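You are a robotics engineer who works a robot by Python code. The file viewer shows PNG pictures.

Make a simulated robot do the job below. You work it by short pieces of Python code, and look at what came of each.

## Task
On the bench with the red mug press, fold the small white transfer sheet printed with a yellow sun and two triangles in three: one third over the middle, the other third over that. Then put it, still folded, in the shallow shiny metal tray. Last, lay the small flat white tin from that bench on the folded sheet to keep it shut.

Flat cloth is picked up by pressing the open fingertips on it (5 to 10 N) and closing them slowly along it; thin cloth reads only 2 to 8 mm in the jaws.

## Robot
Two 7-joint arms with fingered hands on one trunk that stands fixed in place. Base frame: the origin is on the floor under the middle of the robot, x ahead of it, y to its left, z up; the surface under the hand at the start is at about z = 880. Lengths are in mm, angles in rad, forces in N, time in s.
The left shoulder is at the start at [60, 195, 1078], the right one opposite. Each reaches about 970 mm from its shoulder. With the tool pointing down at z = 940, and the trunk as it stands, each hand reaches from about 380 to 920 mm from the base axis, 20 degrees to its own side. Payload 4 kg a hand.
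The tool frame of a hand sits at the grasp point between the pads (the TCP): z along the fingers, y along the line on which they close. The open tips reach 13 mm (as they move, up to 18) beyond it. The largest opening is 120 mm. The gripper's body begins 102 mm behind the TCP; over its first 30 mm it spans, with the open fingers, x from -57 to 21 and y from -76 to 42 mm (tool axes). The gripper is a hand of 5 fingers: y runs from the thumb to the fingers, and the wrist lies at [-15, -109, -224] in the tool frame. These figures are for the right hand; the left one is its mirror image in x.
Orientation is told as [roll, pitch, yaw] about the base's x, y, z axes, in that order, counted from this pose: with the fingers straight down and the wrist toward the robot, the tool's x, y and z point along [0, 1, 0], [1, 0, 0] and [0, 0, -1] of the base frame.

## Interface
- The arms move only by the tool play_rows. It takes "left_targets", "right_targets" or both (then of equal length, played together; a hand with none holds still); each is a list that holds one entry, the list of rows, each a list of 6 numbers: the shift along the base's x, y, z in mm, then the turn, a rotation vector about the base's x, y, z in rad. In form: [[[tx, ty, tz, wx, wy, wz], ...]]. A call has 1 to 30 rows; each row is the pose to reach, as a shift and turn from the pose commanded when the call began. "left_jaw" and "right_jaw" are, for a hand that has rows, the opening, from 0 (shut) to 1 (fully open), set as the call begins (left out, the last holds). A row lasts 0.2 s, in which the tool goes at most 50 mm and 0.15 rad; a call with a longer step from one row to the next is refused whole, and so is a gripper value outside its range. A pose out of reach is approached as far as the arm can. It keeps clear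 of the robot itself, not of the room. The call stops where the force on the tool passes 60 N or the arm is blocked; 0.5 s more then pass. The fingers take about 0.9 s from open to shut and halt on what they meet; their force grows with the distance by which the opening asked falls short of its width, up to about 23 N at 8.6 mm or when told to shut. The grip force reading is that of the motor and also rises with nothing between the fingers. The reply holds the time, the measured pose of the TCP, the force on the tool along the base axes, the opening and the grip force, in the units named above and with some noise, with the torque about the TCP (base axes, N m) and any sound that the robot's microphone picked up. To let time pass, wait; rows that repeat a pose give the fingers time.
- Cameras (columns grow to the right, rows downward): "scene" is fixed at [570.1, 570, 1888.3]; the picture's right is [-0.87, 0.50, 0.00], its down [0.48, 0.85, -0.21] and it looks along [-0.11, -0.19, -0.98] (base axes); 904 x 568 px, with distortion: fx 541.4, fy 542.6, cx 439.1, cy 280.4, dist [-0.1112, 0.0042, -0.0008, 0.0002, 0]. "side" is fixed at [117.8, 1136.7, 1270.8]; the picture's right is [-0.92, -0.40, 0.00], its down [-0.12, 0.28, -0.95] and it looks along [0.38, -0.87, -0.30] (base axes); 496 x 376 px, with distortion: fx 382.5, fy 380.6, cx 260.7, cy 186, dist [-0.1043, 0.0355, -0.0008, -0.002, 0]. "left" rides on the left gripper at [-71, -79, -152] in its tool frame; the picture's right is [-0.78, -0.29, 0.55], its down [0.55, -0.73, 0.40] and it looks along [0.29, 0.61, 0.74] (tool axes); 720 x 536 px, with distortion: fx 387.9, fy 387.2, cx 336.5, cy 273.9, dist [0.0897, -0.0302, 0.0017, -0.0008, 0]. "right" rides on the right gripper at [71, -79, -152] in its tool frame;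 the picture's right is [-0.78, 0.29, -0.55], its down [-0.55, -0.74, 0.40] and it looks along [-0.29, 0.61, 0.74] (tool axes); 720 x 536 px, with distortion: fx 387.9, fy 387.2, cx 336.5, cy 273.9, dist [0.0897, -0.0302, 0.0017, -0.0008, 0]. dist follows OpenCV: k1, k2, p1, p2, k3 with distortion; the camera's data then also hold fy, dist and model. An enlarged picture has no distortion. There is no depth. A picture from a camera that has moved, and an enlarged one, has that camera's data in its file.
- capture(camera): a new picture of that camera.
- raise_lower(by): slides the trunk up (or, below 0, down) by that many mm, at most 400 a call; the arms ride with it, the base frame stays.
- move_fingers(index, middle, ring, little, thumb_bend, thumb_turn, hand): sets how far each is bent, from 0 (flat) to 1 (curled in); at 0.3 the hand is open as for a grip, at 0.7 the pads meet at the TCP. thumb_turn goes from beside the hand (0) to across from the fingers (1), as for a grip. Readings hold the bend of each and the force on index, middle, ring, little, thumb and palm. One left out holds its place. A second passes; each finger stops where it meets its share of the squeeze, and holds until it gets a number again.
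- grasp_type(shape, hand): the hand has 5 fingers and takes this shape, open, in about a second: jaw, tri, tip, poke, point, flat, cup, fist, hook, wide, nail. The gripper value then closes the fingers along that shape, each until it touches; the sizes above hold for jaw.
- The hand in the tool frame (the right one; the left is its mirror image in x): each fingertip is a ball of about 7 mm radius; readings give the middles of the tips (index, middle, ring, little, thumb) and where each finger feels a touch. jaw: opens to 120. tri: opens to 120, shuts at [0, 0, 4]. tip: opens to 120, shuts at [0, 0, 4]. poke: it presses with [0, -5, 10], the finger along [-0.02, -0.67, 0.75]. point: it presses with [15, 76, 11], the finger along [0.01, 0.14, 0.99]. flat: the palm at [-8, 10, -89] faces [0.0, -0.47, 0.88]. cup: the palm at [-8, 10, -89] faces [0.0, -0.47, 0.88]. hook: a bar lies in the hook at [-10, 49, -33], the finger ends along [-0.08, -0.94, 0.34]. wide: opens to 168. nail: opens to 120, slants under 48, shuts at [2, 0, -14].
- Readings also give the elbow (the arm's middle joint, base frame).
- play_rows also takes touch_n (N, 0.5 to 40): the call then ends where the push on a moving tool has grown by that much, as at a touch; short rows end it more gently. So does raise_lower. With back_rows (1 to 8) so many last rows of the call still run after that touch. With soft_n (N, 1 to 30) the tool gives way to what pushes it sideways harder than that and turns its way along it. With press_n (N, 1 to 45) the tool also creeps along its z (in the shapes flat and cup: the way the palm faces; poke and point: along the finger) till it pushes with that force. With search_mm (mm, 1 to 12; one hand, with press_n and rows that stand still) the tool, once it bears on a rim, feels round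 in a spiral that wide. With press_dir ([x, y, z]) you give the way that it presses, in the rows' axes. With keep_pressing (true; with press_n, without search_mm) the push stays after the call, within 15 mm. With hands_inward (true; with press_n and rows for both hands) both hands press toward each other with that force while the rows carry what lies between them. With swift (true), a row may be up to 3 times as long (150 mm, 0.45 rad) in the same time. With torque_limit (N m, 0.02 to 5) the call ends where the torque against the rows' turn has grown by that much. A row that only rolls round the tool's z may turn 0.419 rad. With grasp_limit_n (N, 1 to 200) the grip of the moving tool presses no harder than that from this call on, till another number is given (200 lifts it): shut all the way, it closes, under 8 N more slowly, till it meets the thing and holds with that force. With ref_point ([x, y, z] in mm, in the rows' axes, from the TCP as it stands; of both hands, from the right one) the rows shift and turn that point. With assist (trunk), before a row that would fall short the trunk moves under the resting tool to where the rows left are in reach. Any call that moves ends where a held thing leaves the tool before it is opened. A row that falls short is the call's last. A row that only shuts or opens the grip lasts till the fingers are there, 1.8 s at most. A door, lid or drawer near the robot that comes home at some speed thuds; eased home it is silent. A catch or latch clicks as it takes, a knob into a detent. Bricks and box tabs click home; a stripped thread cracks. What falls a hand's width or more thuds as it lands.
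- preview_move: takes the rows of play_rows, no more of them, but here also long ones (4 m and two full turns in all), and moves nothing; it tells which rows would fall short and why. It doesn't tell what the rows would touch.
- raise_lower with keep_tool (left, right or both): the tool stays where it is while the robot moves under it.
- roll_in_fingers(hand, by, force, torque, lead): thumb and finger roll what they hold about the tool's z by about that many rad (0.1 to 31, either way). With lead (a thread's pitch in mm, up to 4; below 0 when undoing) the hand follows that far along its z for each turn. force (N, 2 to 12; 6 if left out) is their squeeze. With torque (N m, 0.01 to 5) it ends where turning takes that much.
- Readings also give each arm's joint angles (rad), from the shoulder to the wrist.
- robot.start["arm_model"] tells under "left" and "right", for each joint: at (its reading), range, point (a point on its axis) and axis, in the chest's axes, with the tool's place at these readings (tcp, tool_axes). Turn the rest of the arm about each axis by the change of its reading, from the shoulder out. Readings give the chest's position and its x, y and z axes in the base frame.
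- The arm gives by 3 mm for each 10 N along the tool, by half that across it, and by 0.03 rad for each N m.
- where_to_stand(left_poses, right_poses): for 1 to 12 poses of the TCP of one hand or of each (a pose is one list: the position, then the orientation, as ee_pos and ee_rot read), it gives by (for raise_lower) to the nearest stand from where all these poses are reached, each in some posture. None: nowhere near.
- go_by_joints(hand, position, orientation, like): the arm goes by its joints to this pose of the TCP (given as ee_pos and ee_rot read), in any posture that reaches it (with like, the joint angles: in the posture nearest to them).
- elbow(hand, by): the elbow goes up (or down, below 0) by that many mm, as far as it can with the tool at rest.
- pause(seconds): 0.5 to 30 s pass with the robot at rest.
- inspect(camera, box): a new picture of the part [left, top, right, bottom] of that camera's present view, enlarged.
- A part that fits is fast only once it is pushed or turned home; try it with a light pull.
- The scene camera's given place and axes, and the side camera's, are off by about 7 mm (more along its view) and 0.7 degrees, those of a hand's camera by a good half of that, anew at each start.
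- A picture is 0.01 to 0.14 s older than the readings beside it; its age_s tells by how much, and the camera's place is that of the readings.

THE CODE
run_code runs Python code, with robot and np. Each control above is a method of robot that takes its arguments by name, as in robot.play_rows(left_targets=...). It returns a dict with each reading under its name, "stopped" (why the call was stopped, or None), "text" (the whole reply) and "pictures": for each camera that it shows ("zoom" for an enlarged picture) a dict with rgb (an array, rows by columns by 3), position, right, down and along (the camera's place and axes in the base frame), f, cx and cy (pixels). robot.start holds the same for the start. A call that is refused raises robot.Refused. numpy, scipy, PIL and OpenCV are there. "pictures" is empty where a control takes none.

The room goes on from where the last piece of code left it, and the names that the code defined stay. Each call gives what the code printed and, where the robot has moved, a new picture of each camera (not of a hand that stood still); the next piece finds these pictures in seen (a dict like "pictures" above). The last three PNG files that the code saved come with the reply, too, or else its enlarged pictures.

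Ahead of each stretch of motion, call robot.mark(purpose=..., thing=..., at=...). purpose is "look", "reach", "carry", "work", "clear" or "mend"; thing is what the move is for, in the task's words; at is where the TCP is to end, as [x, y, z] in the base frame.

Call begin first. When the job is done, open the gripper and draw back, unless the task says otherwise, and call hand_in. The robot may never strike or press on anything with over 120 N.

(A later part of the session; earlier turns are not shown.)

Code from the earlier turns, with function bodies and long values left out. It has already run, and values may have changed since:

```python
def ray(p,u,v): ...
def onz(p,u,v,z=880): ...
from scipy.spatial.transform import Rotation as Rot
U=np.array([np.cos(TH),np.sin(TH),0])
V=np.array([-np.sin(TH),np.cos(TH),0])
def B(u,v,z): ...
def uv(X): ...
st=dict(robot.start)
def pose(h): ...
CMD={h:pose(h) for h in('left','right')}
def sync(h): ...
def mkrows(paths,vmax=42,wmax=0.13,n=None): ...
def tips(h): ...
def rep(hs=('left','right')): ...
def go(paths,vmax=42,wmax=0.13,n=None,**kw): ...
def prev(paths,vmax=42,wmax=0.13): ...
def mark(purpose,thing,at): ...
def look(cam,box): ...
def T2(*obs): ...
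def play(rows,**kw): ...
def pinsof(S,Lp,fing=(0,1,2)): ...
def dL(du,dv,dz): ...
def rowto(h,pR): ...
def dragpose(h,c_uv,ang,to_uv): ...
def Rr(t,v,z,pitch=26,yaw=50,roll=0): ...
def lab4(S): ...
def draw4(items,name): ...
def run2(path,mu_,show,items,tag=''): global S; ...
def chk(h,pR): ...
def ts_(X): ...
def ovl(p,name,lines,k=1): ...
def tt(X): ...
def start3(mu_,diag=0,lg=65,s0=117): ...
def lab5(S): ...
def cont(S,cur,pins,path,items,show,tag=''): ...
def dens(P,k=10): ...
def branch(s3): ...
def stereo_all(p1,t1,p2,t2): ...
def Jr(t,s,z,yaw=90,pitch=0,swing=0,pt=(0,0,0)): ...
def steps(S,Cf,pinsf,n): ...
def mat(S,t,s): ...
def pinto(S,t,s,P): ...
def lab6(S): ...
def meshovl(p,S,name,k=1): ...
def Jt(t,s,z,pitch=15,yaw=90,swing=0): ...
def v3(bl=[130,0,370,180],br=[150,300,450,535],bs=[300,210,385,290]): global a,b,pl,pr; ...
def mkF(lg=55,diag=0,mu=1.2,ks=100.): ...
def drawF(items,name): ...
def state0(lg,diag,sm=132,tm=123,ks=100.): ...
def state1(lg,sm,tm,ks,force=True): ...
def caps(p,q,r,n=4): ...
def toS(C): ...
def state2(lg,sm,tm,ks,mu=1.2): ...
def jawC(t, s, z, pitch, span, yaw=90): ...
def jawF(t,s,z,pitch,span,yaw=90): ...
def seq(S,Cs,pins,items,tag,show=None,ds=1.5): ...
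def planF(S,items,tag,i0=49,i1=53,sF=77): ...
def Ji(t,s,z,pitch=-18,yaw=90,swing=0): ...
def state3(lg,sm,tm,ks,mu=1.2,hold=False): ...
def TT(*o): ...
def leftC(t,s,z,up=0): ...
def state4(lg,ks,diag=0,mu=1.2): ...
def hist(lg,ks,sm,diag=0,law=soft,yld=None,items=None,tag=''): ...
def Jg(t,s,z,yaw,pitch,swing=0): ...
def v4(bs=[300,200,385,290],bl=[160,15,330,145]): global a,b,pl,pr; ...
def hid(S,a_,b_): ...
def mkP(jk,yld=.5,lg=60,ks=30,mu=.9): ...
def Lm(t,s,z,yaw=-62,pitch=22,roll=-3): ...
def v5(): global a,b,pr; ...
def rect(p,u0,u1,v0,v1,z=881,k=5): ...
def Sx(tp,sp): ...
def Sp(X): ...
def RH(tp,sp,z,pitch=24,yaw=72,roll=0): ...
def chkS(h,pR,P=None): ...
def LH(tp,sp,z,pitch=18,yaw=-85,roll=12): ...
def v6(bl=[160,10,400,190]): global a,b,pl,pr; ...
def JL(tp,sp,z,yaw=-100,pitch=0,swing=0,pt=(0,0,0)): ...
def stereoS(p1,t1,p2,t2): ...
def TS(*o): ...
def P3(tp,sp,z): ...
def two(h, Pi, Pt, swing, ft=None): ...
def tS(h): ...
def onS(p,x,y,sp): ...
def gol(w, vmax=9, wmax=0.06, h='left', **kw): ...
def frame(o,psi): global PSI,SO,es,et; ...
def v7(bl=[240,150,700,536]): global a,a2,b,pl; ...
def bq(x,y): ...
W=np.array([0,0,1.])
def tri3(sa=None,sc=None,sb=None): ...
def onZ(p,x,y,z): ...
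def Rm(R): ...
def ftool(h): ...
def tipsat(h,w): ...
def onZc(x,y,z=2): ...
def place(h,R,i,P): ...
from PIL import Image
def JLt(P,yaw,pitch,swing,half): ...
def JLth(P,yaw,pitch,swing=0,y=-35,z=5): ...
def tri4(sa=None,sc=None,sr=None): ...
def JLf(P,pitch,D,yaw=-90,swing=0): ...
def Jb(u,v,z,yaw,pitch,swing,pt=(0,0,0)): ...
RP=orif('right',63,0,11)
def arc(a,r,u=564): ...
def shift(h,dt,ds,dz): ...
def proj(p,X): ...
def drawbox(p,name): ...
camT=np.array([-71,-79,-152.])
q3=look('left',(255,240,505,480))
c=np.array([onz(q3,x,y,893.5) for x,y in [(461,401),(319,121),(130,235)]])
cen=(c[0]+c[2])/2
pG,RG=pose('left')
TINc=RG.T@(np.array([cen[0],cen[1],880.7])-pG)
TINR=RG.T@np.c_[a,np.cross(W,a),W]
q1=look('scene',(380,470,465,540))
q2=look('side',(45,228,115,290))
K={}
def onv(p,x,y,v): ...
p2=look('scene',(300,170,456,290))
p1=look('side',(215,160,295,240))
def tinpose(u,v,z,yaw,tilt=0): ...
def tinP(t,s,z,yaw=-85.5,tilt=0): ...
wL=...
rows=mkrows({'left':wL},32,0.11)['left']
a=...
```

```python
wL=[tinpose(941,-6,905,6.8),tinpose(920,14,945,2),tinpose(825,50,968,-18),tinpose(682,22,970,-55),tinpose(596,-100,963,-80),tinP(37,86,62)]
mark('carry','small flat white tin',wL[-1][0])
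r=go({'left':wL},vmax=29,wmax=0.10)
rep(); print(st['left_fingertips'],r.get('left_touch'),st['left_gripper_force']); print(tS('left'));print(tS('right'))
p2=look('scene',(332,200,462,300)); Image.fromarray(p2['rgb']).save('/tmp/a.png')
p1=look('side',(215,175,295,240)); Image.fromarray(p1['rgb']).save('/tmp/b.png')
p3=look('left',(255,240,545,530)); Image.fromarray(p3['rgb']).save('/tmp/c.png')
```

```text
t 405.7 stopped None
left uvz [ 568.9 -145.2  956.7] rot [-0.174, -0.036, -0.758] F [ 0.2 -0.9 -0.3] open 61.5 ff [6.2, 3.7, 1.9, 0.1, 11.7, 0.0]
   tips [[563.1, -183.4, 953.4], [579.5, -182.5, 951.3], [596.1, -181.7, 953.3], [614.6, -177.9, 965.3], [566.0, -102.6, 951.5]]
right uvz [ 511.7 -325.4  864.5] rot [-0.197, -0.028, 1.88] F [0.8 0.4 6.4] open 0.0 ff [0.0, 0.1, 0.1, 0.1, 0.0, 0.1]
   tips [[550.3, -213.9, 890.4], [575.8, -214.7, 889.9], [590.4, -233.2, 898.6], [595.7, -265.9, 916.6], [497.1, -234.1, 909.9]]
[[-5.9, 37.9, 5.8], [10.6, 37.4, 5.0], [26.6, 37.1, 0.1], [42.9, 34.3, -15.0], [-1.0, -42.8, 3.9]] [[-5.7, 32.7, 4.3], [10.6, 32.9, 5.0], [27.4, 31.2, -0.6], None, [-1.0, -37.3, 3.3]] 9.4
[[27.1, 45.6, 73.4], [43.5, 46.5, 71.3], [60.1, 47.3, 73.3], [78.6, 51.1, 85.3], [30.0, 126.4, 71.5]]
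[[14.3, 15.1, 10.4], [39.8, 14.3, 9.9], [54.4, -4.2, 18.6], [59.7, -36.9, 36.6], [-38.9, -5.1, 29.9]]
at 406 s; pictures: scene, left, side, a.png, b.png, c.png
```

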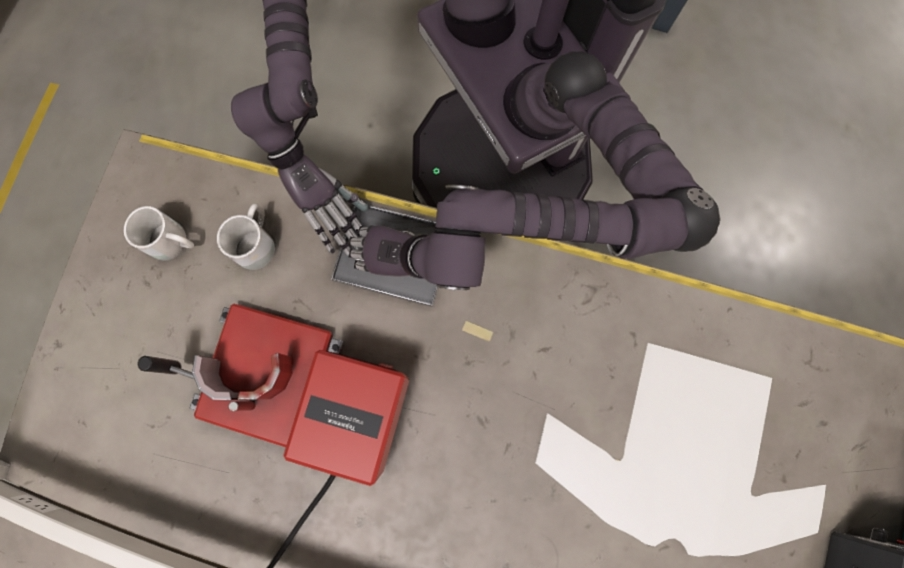

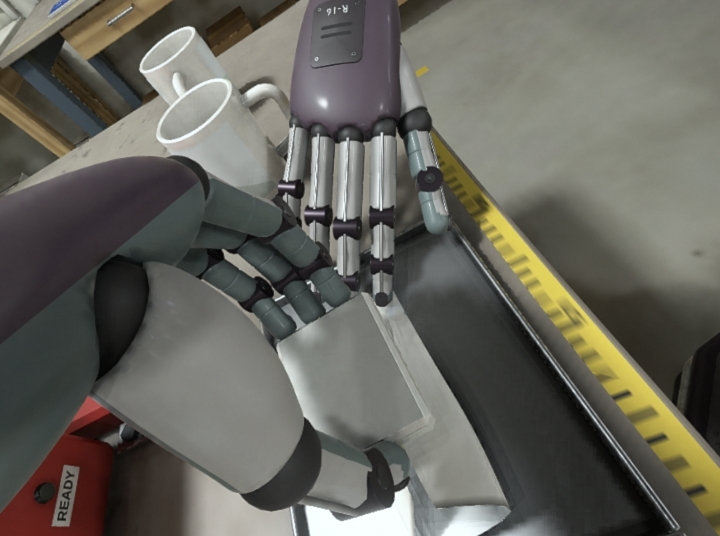

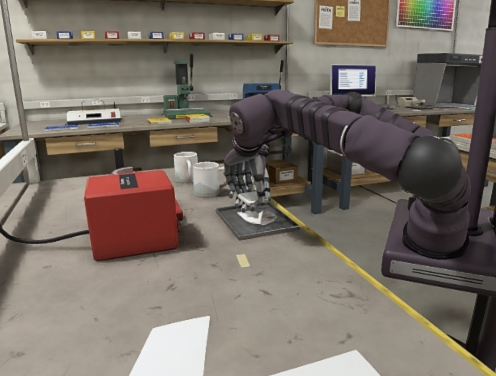

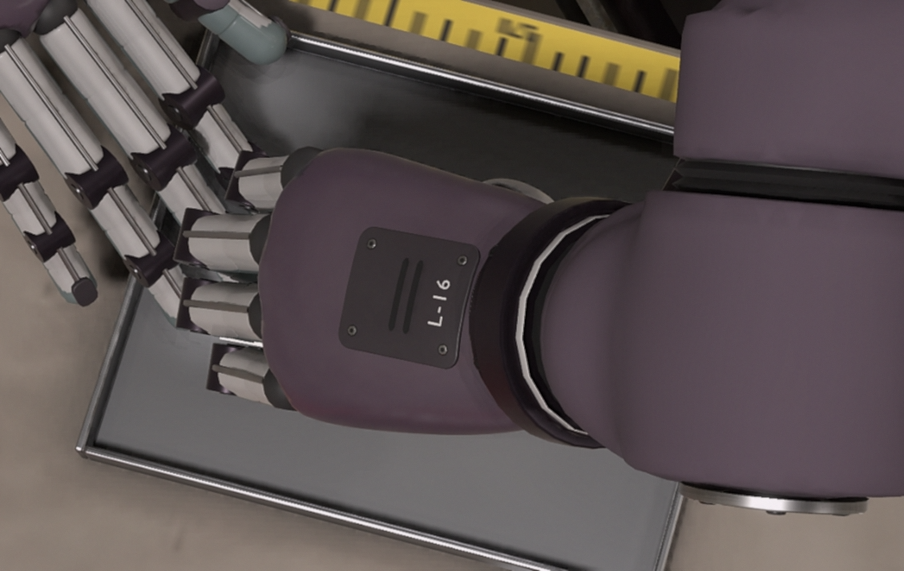

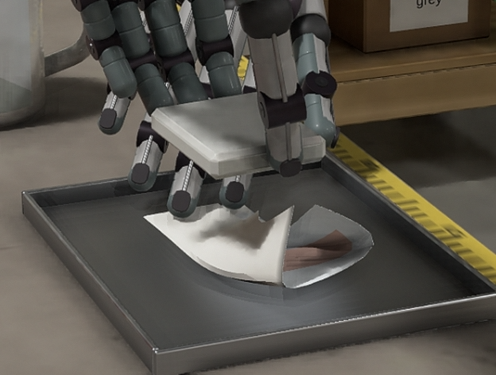

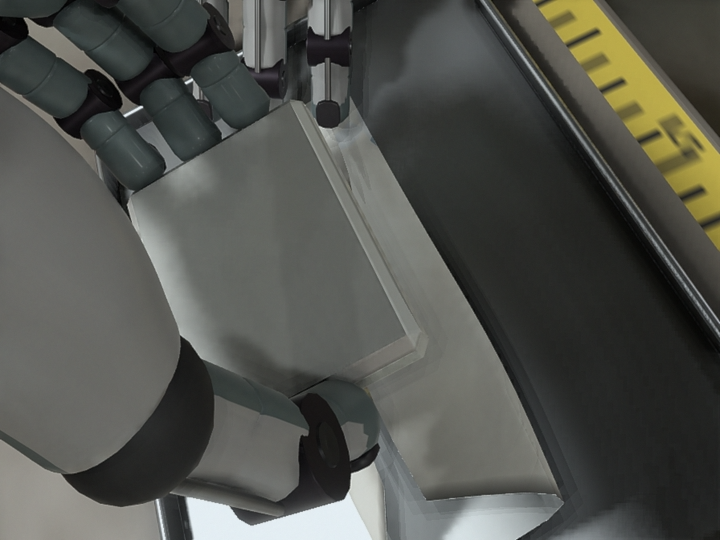

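```python
pL_,RL_=pose('left'); zt=(pL_+RL_@TINc)[2]+12.8-880
print('tin bottom centre',Sp(ts_(uv(pL_+RL_@TINc))),[onZ(p3,x,y,zt).tolist() for x,y in [(407,335),(292,100),(130,195)]])
wL=[tinP(35.5,86,42),tinP(28,86.5,28),tinP(25.5,87,17)]
mark('carry','small flat white tin',tinP(25,87,2)[0])
r=go({'left':wL},vmax=6,wmax=0.05)
rep(); print(tS('left'));print(tS('right'))
p1=look('side',(225,185,285,235)); Image.fromarray(p1['rgb']).save('/tmp/b.png')
p3=look('left',(255,240,545,530)); Image.fromarray(p3['rgb']).save('/tmp/c.png')
p4=look('right',(340,0,500,200)); Image.fromarray(p4['rgb']).save('/tmp/a.png')
```

```text
tin bottom centre [37.7 84.9 62.5] [[11.4, 118.0, 75.3], [16.2, 50.9, 75.3], [67.8, 55.1, 75.3]]
t 408.1 stopped None
left uvz [ 557.6 -143.   911.1] rot [-0.173, -0.038, -0.755] F [-0.1 -1.4 -0.3] open 60.6 ff [7.5, 4.6, 1.8, 0.0, 13.9, 0.1]
   tips [[552.0, -181.2, 907.8], [568.9, -180.2, 905.6], [584.9, -179.4, 907.8], [602.4, -173.0, 919.4], [553.6, -101.0, 905.8]]
right uvz [ 511.7 -325.2  864.6] rot [-0.197, -0.028, 1.88] F [0.4 0.5 7.2] open 0.0 ff [0.0, 0.0, 0.0, 0.0, 0.0, 0.1]
   tips [[550.4, -213.7, 890.5], [575.8, -214.5, 890.0], [590.5, -232.9, 898.7], [595.8, -265.7, 916.7], [497.1, -233.9, 910.0]]
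[[16.0, 47.8, 27.8], [32.9, 48.8, 25.6], [48.9, 49.6, 27.8], [66.4, 56.0, 39.4], [17.6, 128.0, 25.8]]
[[14.4, 15.3, 10.5], [39.8, 14.5, 10.0], [54.5, -3.9, 18.7], [59.8, -36.7, 36.7], [-38.9, -4.9, 30.0]]
at 408 s; pictures: scene, left, side, b.png, c.png, a.png
```

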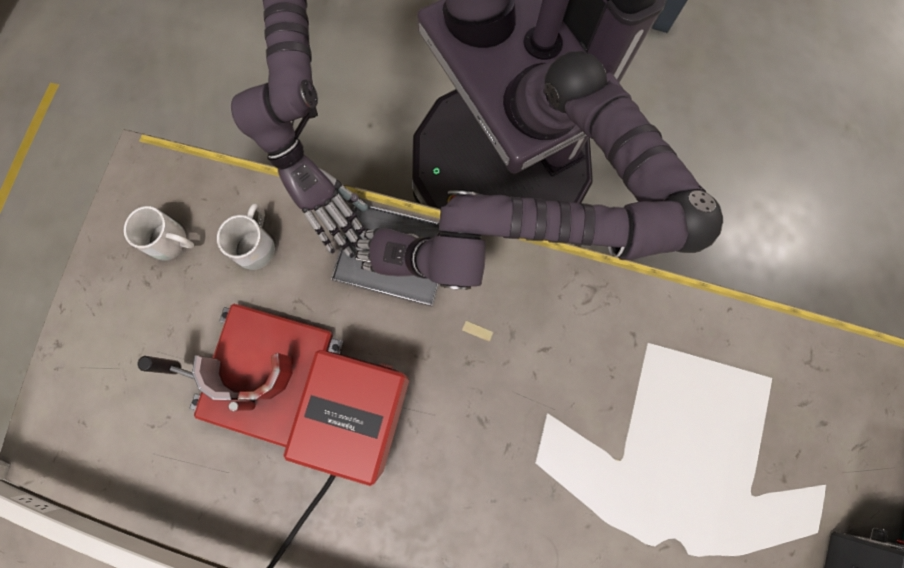

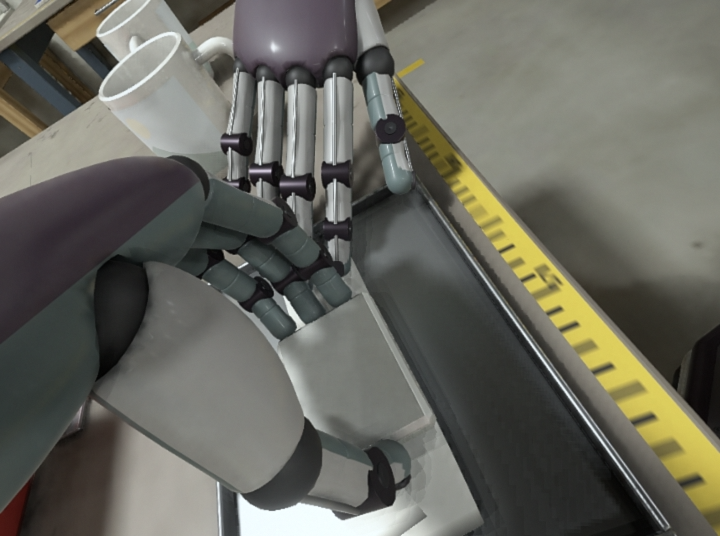

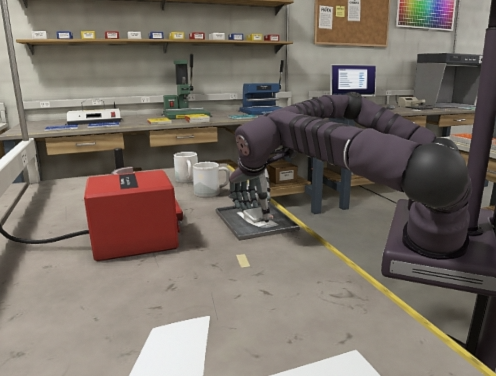

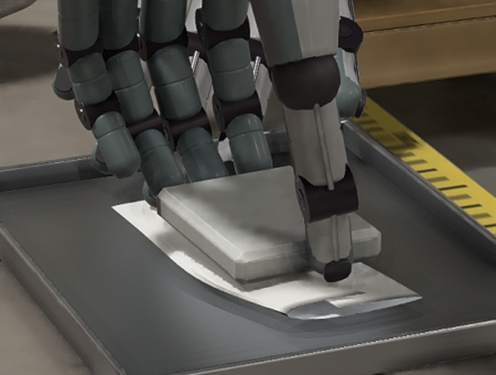

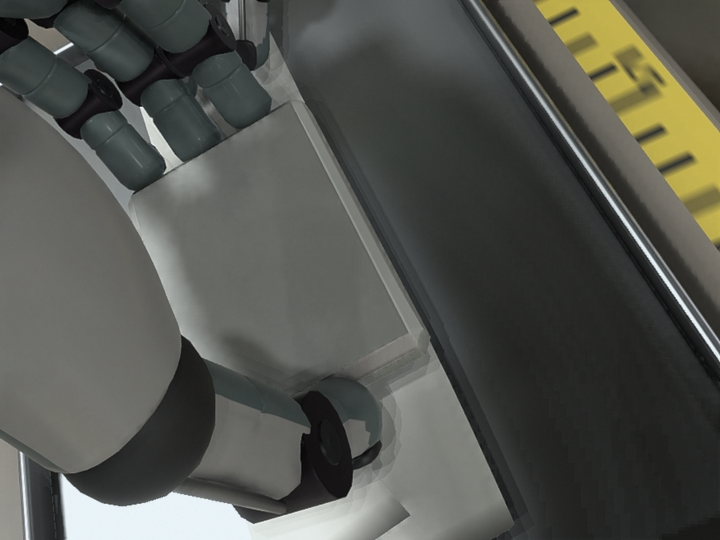

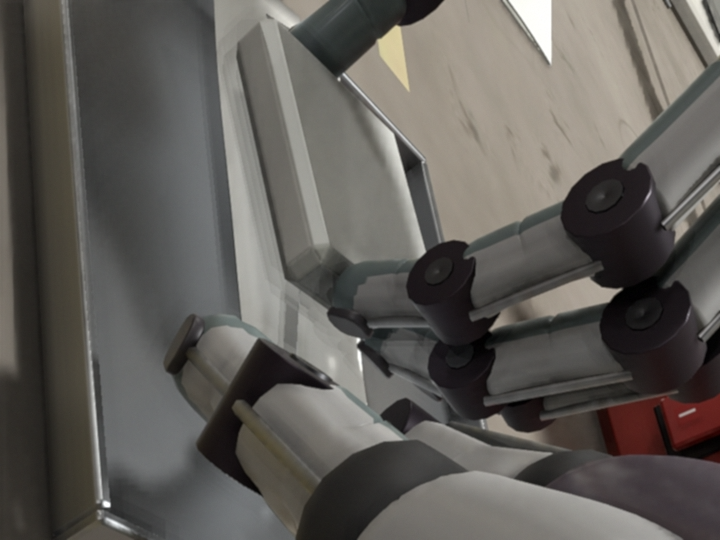

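```python
print('V',[onZ(p3,x,y,z).tolist() for x,y,z in [(284,62,3),(432,347,6),(512,527,14)]])
print('far',[onZ(p1,x,y,z).tolist() for x,y,z in [(111,207,3),(215,288,3),(288,316,8)]])
print('V end',TS((p3,512,527),(p1,422,297)),'f2 corner',TS((p3,409,515),(p1,364,292)))
```

```text
V [[8.3, 17.3, 3.0], [-0.1, 116.8, 6.0], [-1.6, 155.2, 14.0]]
far [[57.8, 10.1, 3.0], [47.4, 94.8, 3.0], [36.6, 136.5, 8.0]]
V end ([-2.6, 155.8, 16.6], [0.8, 0.8]) f2 corner ([15.1, 148.3, 18.3], [0.9, 0.9])
at 408 s; pictures: none, as the robot has not moved
```

```python
wL=[tinP(25.5,88,0.5)]
r=go({'left':wL},vmax=3.5,wmax=0.05,touch_n=3)
rep(); print(tS('left'));print(tS('right')); print(r.get('left_touch'),r.get('right_touch'))
pL_,RL_=pose('left'); print('tin bottom centre',Sp(ts_(uv(pL_+RL_@TINc))))
p1=look('side',(225,185,285,235)); Image.fromarray(p1['rgb']).save('/tmp/b.png')
p3=look('left',(255,220,545,536)); Image.fromarray(p3['rgb']).save('/tmp/c.png')
p4=look('right',(340,20,500,200)); Image.fromarray(p4['rgb']).save('/tmp/a.png')
```

```text
STOP: stopped in row 7 (left hand): the force on the tool changed by as much as was asked; the commanded pose now lies on the row's line, as far along as the tool got
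t 410.0 stopped stopped in row 7 (left hand): the force on the tool changed by as much as was asked; the commanded pose now lies on the row's line, as far along as the tool got
left uvz [ 556.2 -142.1  898.4] rot [-0.173, -0.036, -0.758] F [-0.5 -0.4  0.6] open 60.5 ff [7.6, 4.7, 1.8, 0.0, 14.0, 0.0]
   tips [[550.4, -180.3, 895.1], [567.4, -179.4, 892.8], [583.4, -178.6, 895.1], [600.9, -172.3, 906.6], [552.3, -100.1, 893.2]]
right uvz [ 511.7 -325.6  864.7] rot [-0.197, -0.03, 1.88] F [-0.7 -0.8  6.6] open 0.0 ff [0.0, 0.0, 0.0, 0.1, 0.1, 0.1]
   tips [[550.3, -214.1, 890.9], [575.7, -214.9, 890.4], [590.4, -233.4, 899.1], [595.6, -266.2, 917.0], [497.0, -234.3, 910.3]]
[[14.4, 48.7, 15.1], [31.4, 49.6, 12.8], [47.4, 50.4, 15.1], [64.9, 56.7, 26.6], [16.3, 128.9, 13.2]]
[[14.3, 14.9, 10.9], [39.7, 14.1, 10.4], [54.4, -4.4, 19.1], [59.6, -37.2, 37.0], [-39.0, -5.3, 30.3]]
[[-7.2, 34.7, 5.5], [10.1, 32.8, 5.5], [26.9, 32.5, -0.2], None, [-1.5, -36.5, 4.3]] None
tin bottom centre [25.  88.   4.2]
at 410 s; pictures: scene, left, side, b.png, c.png, a.png
```

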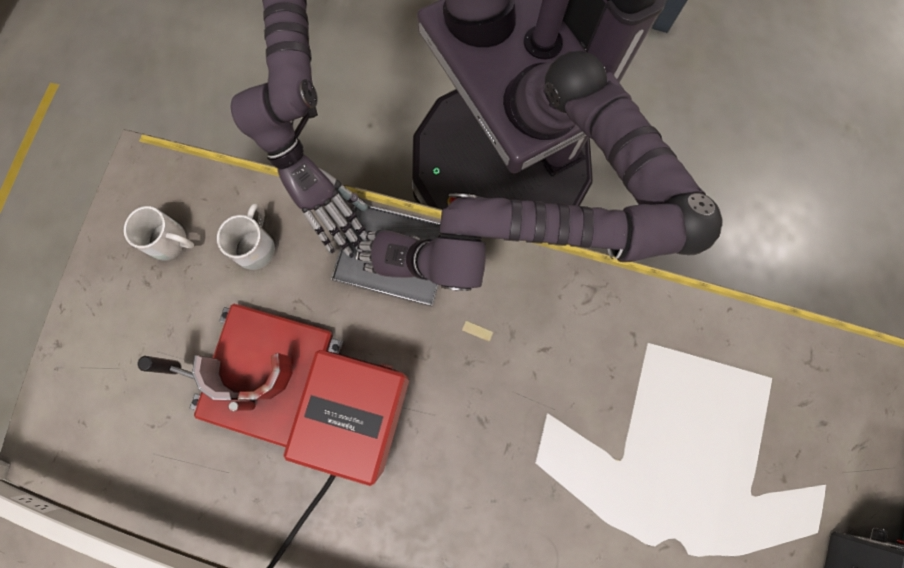

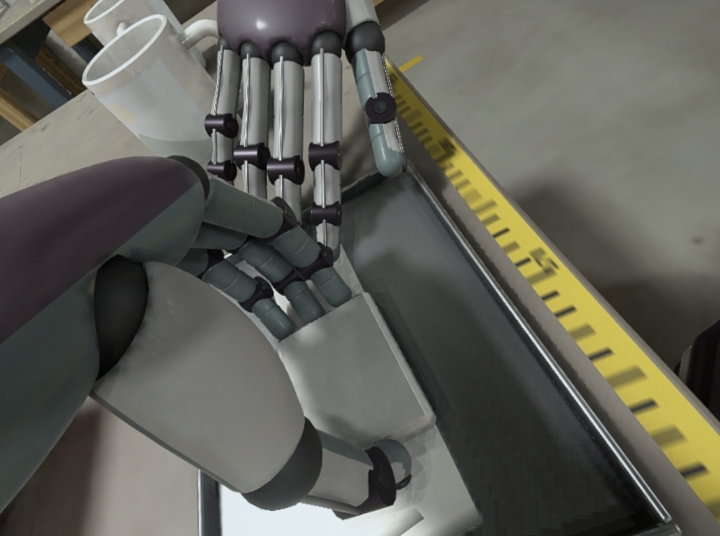

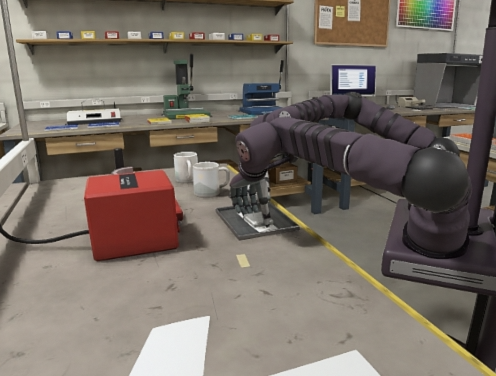

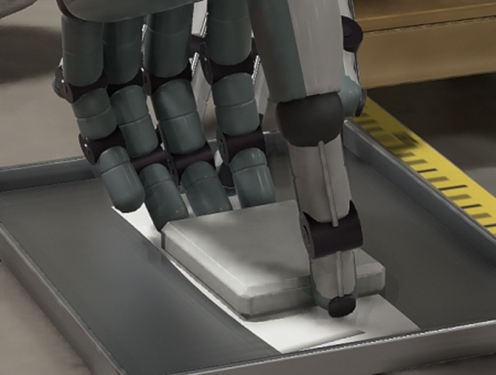

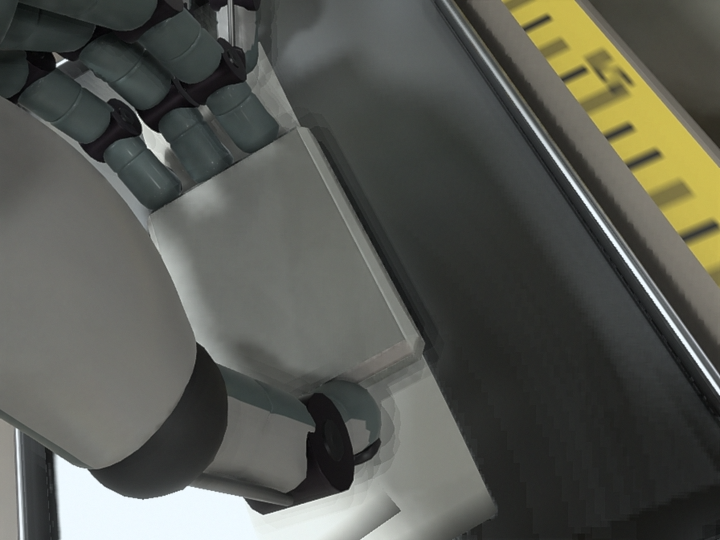

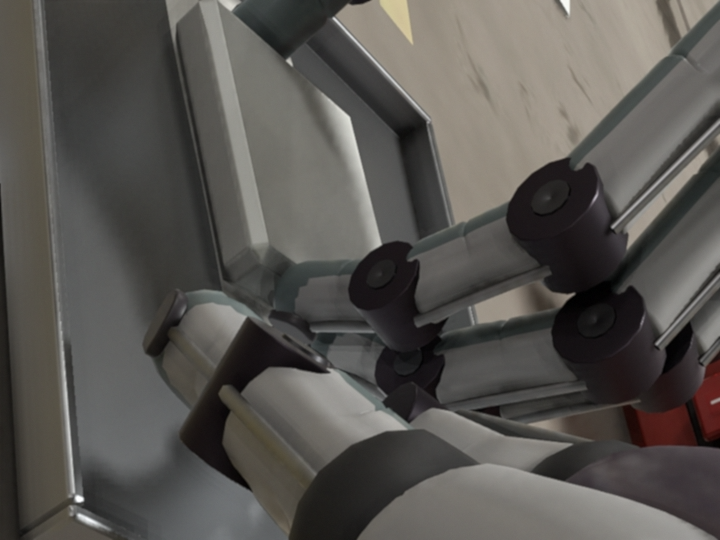

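```python
sync('right')
wR=[shift('right',0,-1.5,5.5),shift('right',-3,-14,15),shift('right',-20,-38,38),shift('right',-85,-70,85)]
prev({'right':wR},vmax=14)
rows=mkrows({'right':wR},14,0.06)['right']; print(np.round([uv(x[:3]) for x in rows],1).tolist())
mark('clear','folded transfer sheet',wR[-1][0])
pre=np.array([np.r_[-0.5*V+2.5*W,0,0,0],np.r_[-1.5*V+5.5*W,0,0,0]])
rows=np.vstack([pre,[x for x in rows if x[2]>7]])
r=play({'right':rows})
rep()
p2=look('scene',(332,200,462,300)); Image.fromarray(p2['rgb']).save('/tmp/a.png')
p3=look('left',(255,200,545,536)); Image.fromarray(p3['rgb']).save('/tmp/c.png')
```

```text
13 every row is in reach
right fingertips at the last pose, as now bent (base frame): [[529.0, 127.0, 970.0], [548.0, 145.0, 968.0], [571.0, 142.0, 977.0], [597.0, 124.0, 997.0], [505.0, 76.0, 990.0]]
[[-0.0, -1.0, 4.3], [-1.0, -7.0, 10.5], [-4.4, -17.5, 18.0], [-9.7, -26.6, 26.1], [-16.5, -34.7, 34.2], [-24.3, -41.7, 42.4], [-32.9, -48.2, 50.4], [-42.1, -54.0, 58.0], [-52.0, -59.3, 65.3], [-62.5, -63.7, 72.2], [-73.5, -67.3, 78.8], [-81.1, -69.2, 83.0], [-85.0, -70.0, 85.0]]
t 413.3 stopped None
left uvz [ 558.6 -141.   898.8] rot [-0.172, -0.037, -0.754] F [ 0.1 -0.3  0. ] open 60.5 ff [7.5, 4.7, 1.7, 0.1, 14.0, 0.1]
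   tips [[553.0, -179.2, 895.5], [569.9, -178.2, 893.2], [586.0, -177.4, 895.5], [603.4, -171.0, 907.1], [554.5, -99.0, 893.6]]
right uvz [ 424.3 -396.3  947.3] rot [-0.192, 0.0, 1.881] F [0.1 0.9 0.2] open 0.0 ff [0.0, 0.0, 0.0, 0.0, 0.0, 0.1]
   tips [[463.2, -284.2, 970.0], [488.7, -285.0, 969.1], [503.5, -303.2, 978.0], [509.1, -335.6, 996.6], [410.3, -304.0, 990.9]]
at 413 s; pictures: scene, right, side, a.png, c.png
```

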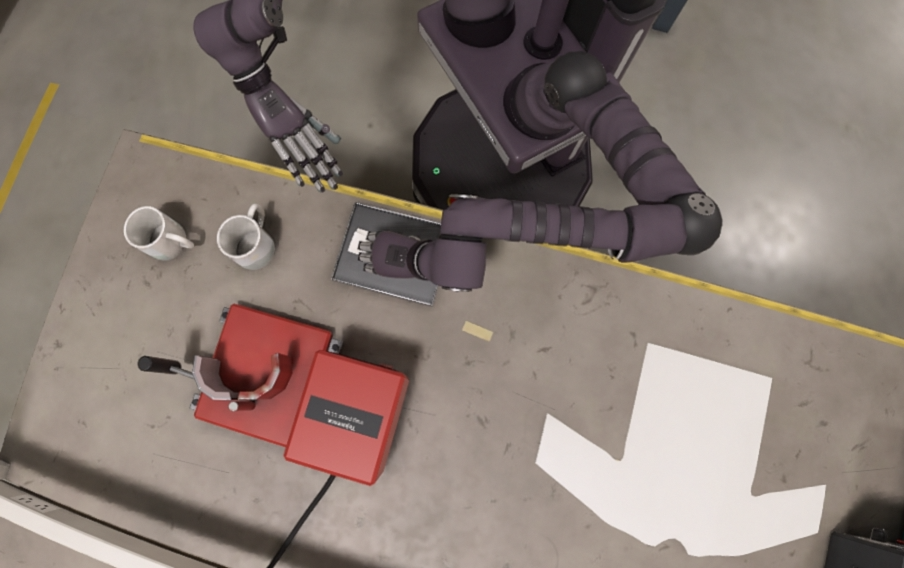

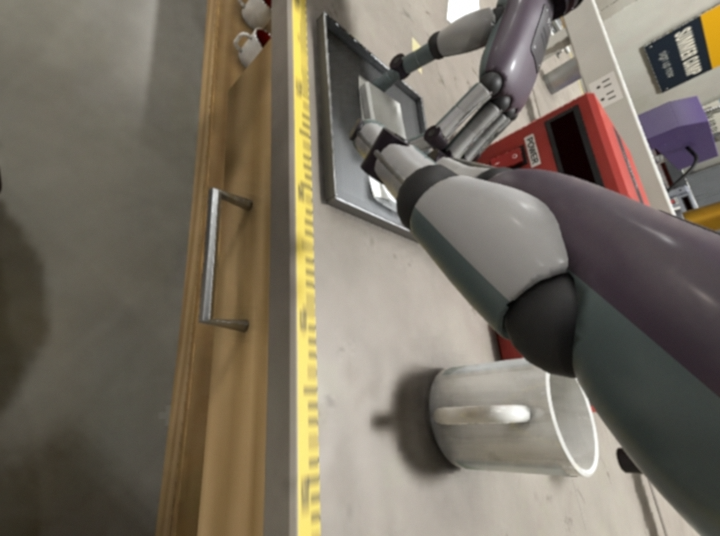

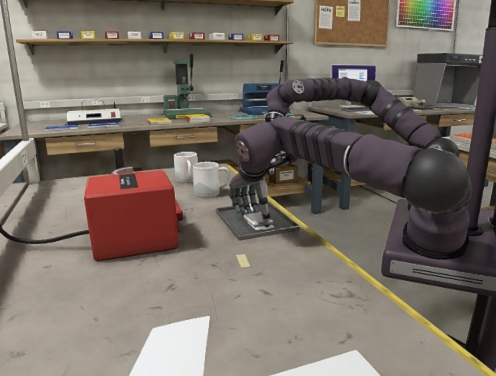

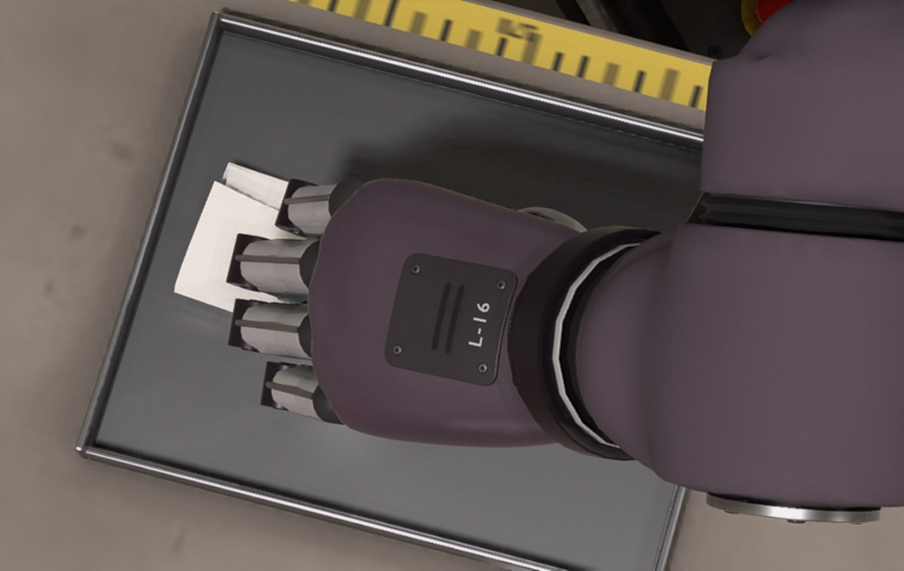

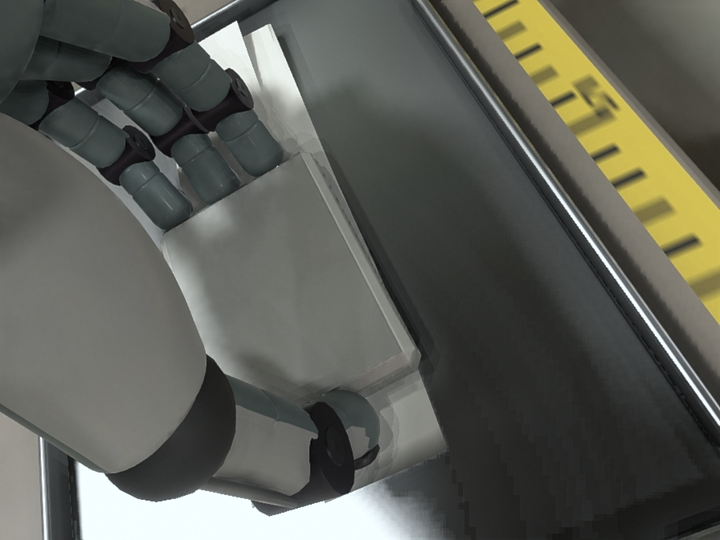

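```python
p2=look('scene',(336,215,396,270)); Image.fromarray(p2['rgb']).save('/tmp/a.png')
p4=look('right',(345,60,445,220)); Image.fromarray(p4['rgb']).save('/tmp/b.png')
p1=look('side',(225,195,285,235)); Image.fromarray(p1['rgb']).save('/tmp/c.png')
```

```text
at 413 s; pictures: a.png, b.png, c.png
```

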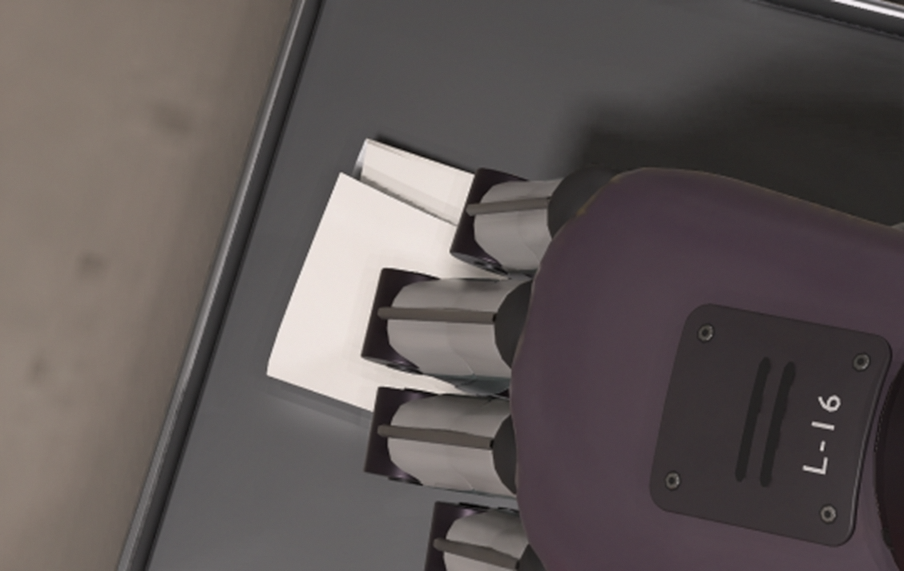

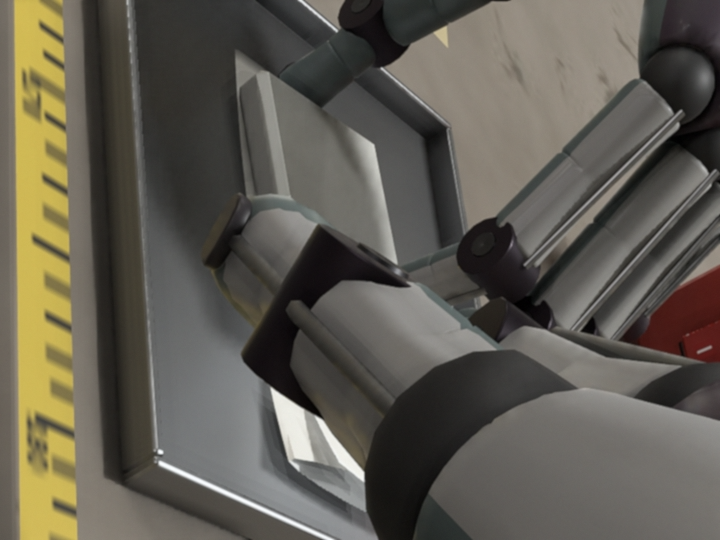

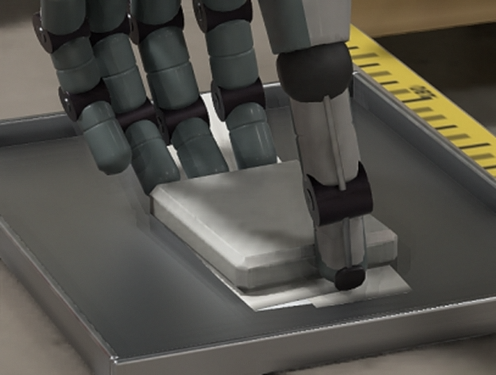

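```python
print('V right end',TS((p2,367,140),(p3,270,25)),TS((p2,367,140),(p4,293,461)))
print('f2 right corner',TS((p2,341,172),(p3,238,22)))
print('far right end',onZ(p2,267,375,3),onZ(p2,267,375,8),onZ(p2,372,412,3))
print('V left end',TS((p3,446,451),(p1,411,291)),'far left end',onZ(p1,254,309,3))
pL_,RL_=pose('left'); print('tin bottom centre',Sp(ts_(uv(pL_+RL_@TINc))))
```

```text
V right end ([-1.0, -6.8, 11.9], [1.6, 1.6]) ([-0.2, -9.4, 13.8], [2.9, 2.9])
f2 right corner ([8.4, -7.5, 20.2], [1.7, 1.7])
far right end [ 43.7 -14.1   3. ] [ 44.8 -12.9   8. ] [45.4  6.8  3. ]
V left end ([1.1, 144.8, 4.8], [0.1, 0.1]) far left end [ 48.7 136.1   3. ]
tin bottom centre [27.5 89.1  4.6]
at 413 s; pictures: none, as the robot has not moved
```

```python
sync('left')
wL=[tinP(27.3,88.5,10.5,-85.7,-5),tinP(25.8,78,11.5,-87.7,-6)]
mark('mend','small flat white tin (centre it on the sheet)',tinP(24,67,4,-90)[0])
r=go({'left':wL},vmax=4,wmax=0.04)
rep(['left'])
pL_,RL_=pose('left'); print('tin bottom centre',Sp(ts_(uv(pL_+RL_@TINc))))
p2=look('scene',(336,215,396,270)); Image.fromarray(p2['rgb']).save('/tmp/a.png')
p3=look('left',(255,200,545,536)); Image.fromarray(p3['rgb']).save('/tmp/b.png')
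p1=look('side',(225,195,285,235)); Image.fromarray(p1['rgb']).save('/tmp/c.png')
```

```text
t 414.9 stopped None
left uvz [ 554.9 -150.   905.9] rot [-0.165, -0.137, -0.798] F [-1.4  0.1  0.2] open 60.5 ff [7.5, 4.6, 1.8, 0.0, 14.0, 0.0]
   tips [[547.7, -188.2, 906.4], [564.7, -188.1, 904.2], [580.7, -187.7, 906.5], [598.4, -181.0, 917.6], [552.7, -108.6, 896.5]]
tin bottom centre [23.9 78.4 11.7]
at 415 s; pictures: scene, left, side, a.png, b.png, c.png
```

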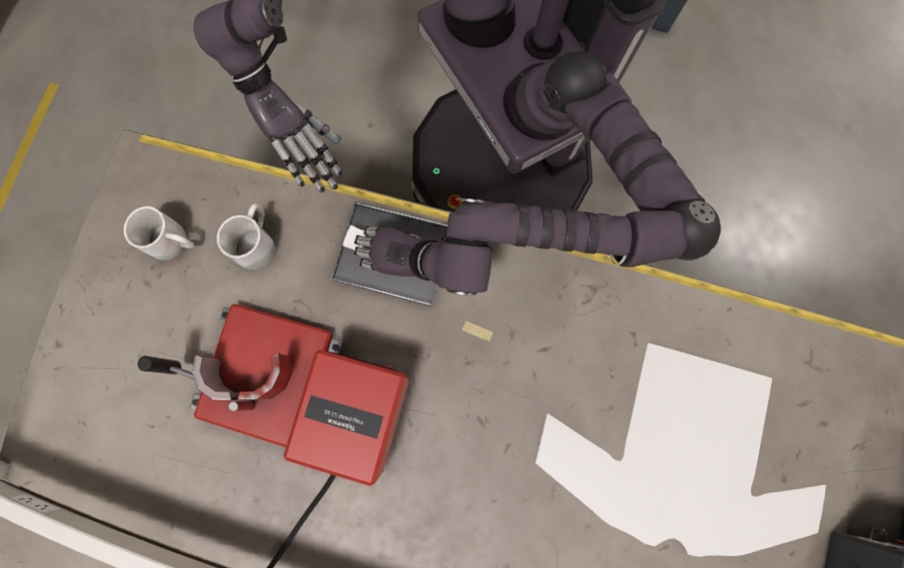

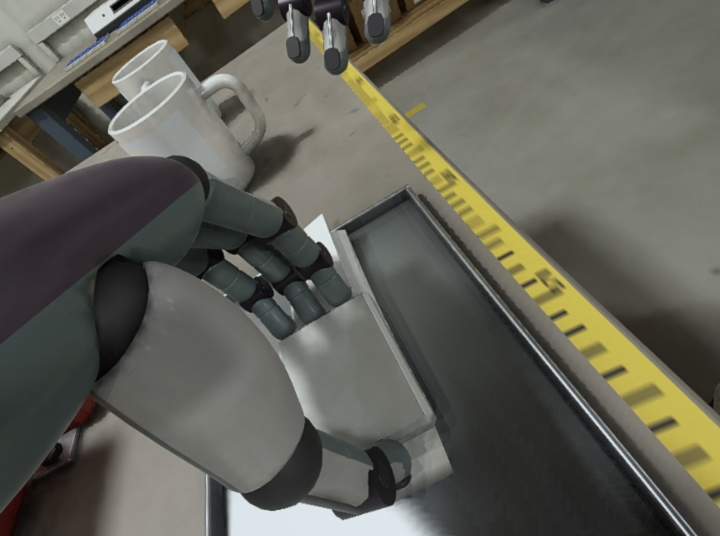

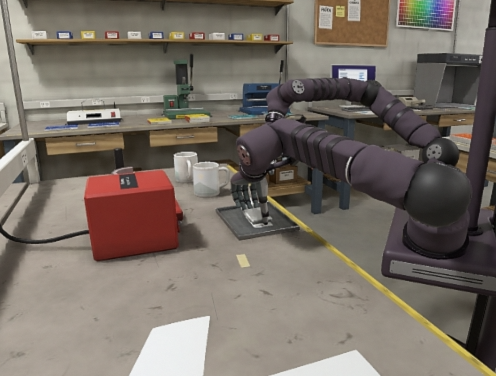

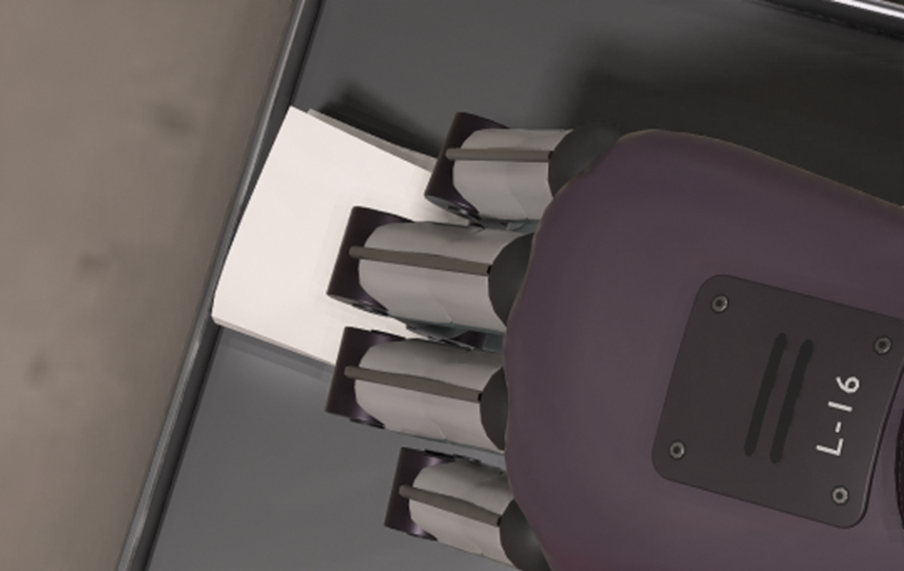

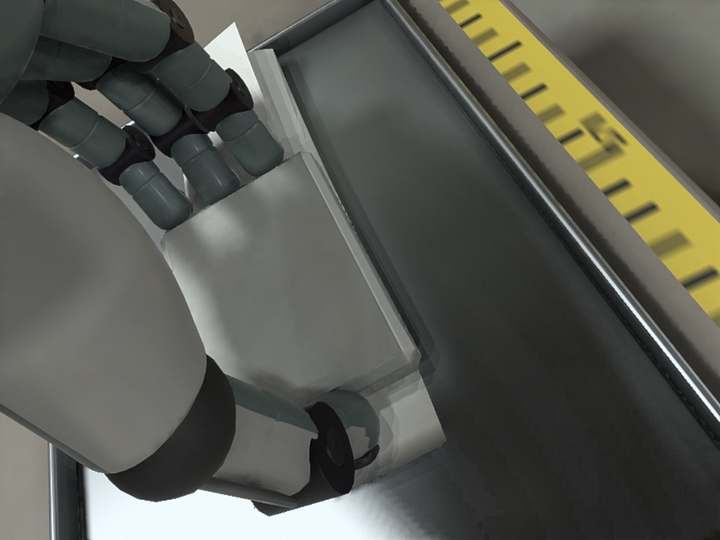

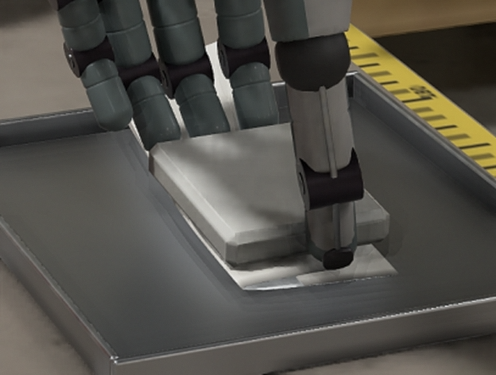

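```python
sync('left'); sync('right')
wL=[tinP(26,90,10,-86.5,-4),tinP(28,104,7,-85,-1)]
wR=[place('right',RP,1,(5,-22,66)),place('right',RP,1,(39,6,42))]
prev({'left':wL,'right':wR},vmax=14)
mark('mend','folded transfer sheet (hold it so the tin can be centred)',wR[-1][0])
r=go({'left':wL,'right':wR},vmax=13,wmax=0.04)
rep(); print(tS('right'))
pL_,RL_=pose('left'); print('tin bottom centre',Sp(ts_(uv(pL_+RL_@TINc))))
p2=look('scene',(336,210,406,275)); Image.fromarray(p2['rgb']).save('/tmp/a.png')
p3=look('left',(255,170,545,536)); Image.fromarray(p3['rgb']).save('/tmp/b.png')
p1=look('side',(225,190,285,235)); Image.fromarray(p1['rgb']).save('/tmp/c.png')
```

```text
11 every row is in reach
left fingertips at the last pose, as now bent (base frame): [[509.0, 275.0, 898.0], [520.0, 287.0, 895.0], [531.0, 299.0, 897.0], [539.0, 316.0, 909.0], [454.0, 333.0, 895.0]]
right fingertips at the last pose, as now bent (base frame): [[546.0, 232.0, 923.0], [565.0, 250.0, 921.0], [588.0, 247.0, 930.0], [615.0, 229.0, 950.0], [522.0, 181.0, 943.0]]
t 417.8 stopped None
left uvz [ 559.6 -126.1  901.2] rot [-0.168, -0.045, -0.759] F [-1.  -0.1 -0.5] open 60.5 ff [7.6, 4.8, 1.9, 0.0, 14.0, 0.1]
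   tips [[553.8, -164.4, 898.2], [570.8, -163.4, 896.0], [586.8, -162.7, 898.3], [604.2, -156.3, 909.9], [555.7, -84.1, 895.6]]
right uvz [ 512.1 -335.3  898.8] rot [-0.19, 0.0, 1.881] F [ 0.5  0.8 -0.2] open 0.0 ff [0.0, 0.0, 0.0, 0.0, 0.0, 0.0]
   tips [[551.1, -223.2, 921.6], [576.5, -224.1, 920.6], [591.4, -242.3, 929.4], [597.0, -274.6, 948.0], [498.2, -243.0, 942.5]]
[[15.1, 5.8, 41.6], [40.5, 4.9, 40.6], [55.4, -13.3, 49.4], [61.0, -45.6, 68.0], [-37.8, -14.0, 62.5]]
tin bottom centre [ 28.5 103.8   7. ]
at 418 s; pictures: scene, right, left, side, a.png, b.png, c.png
```

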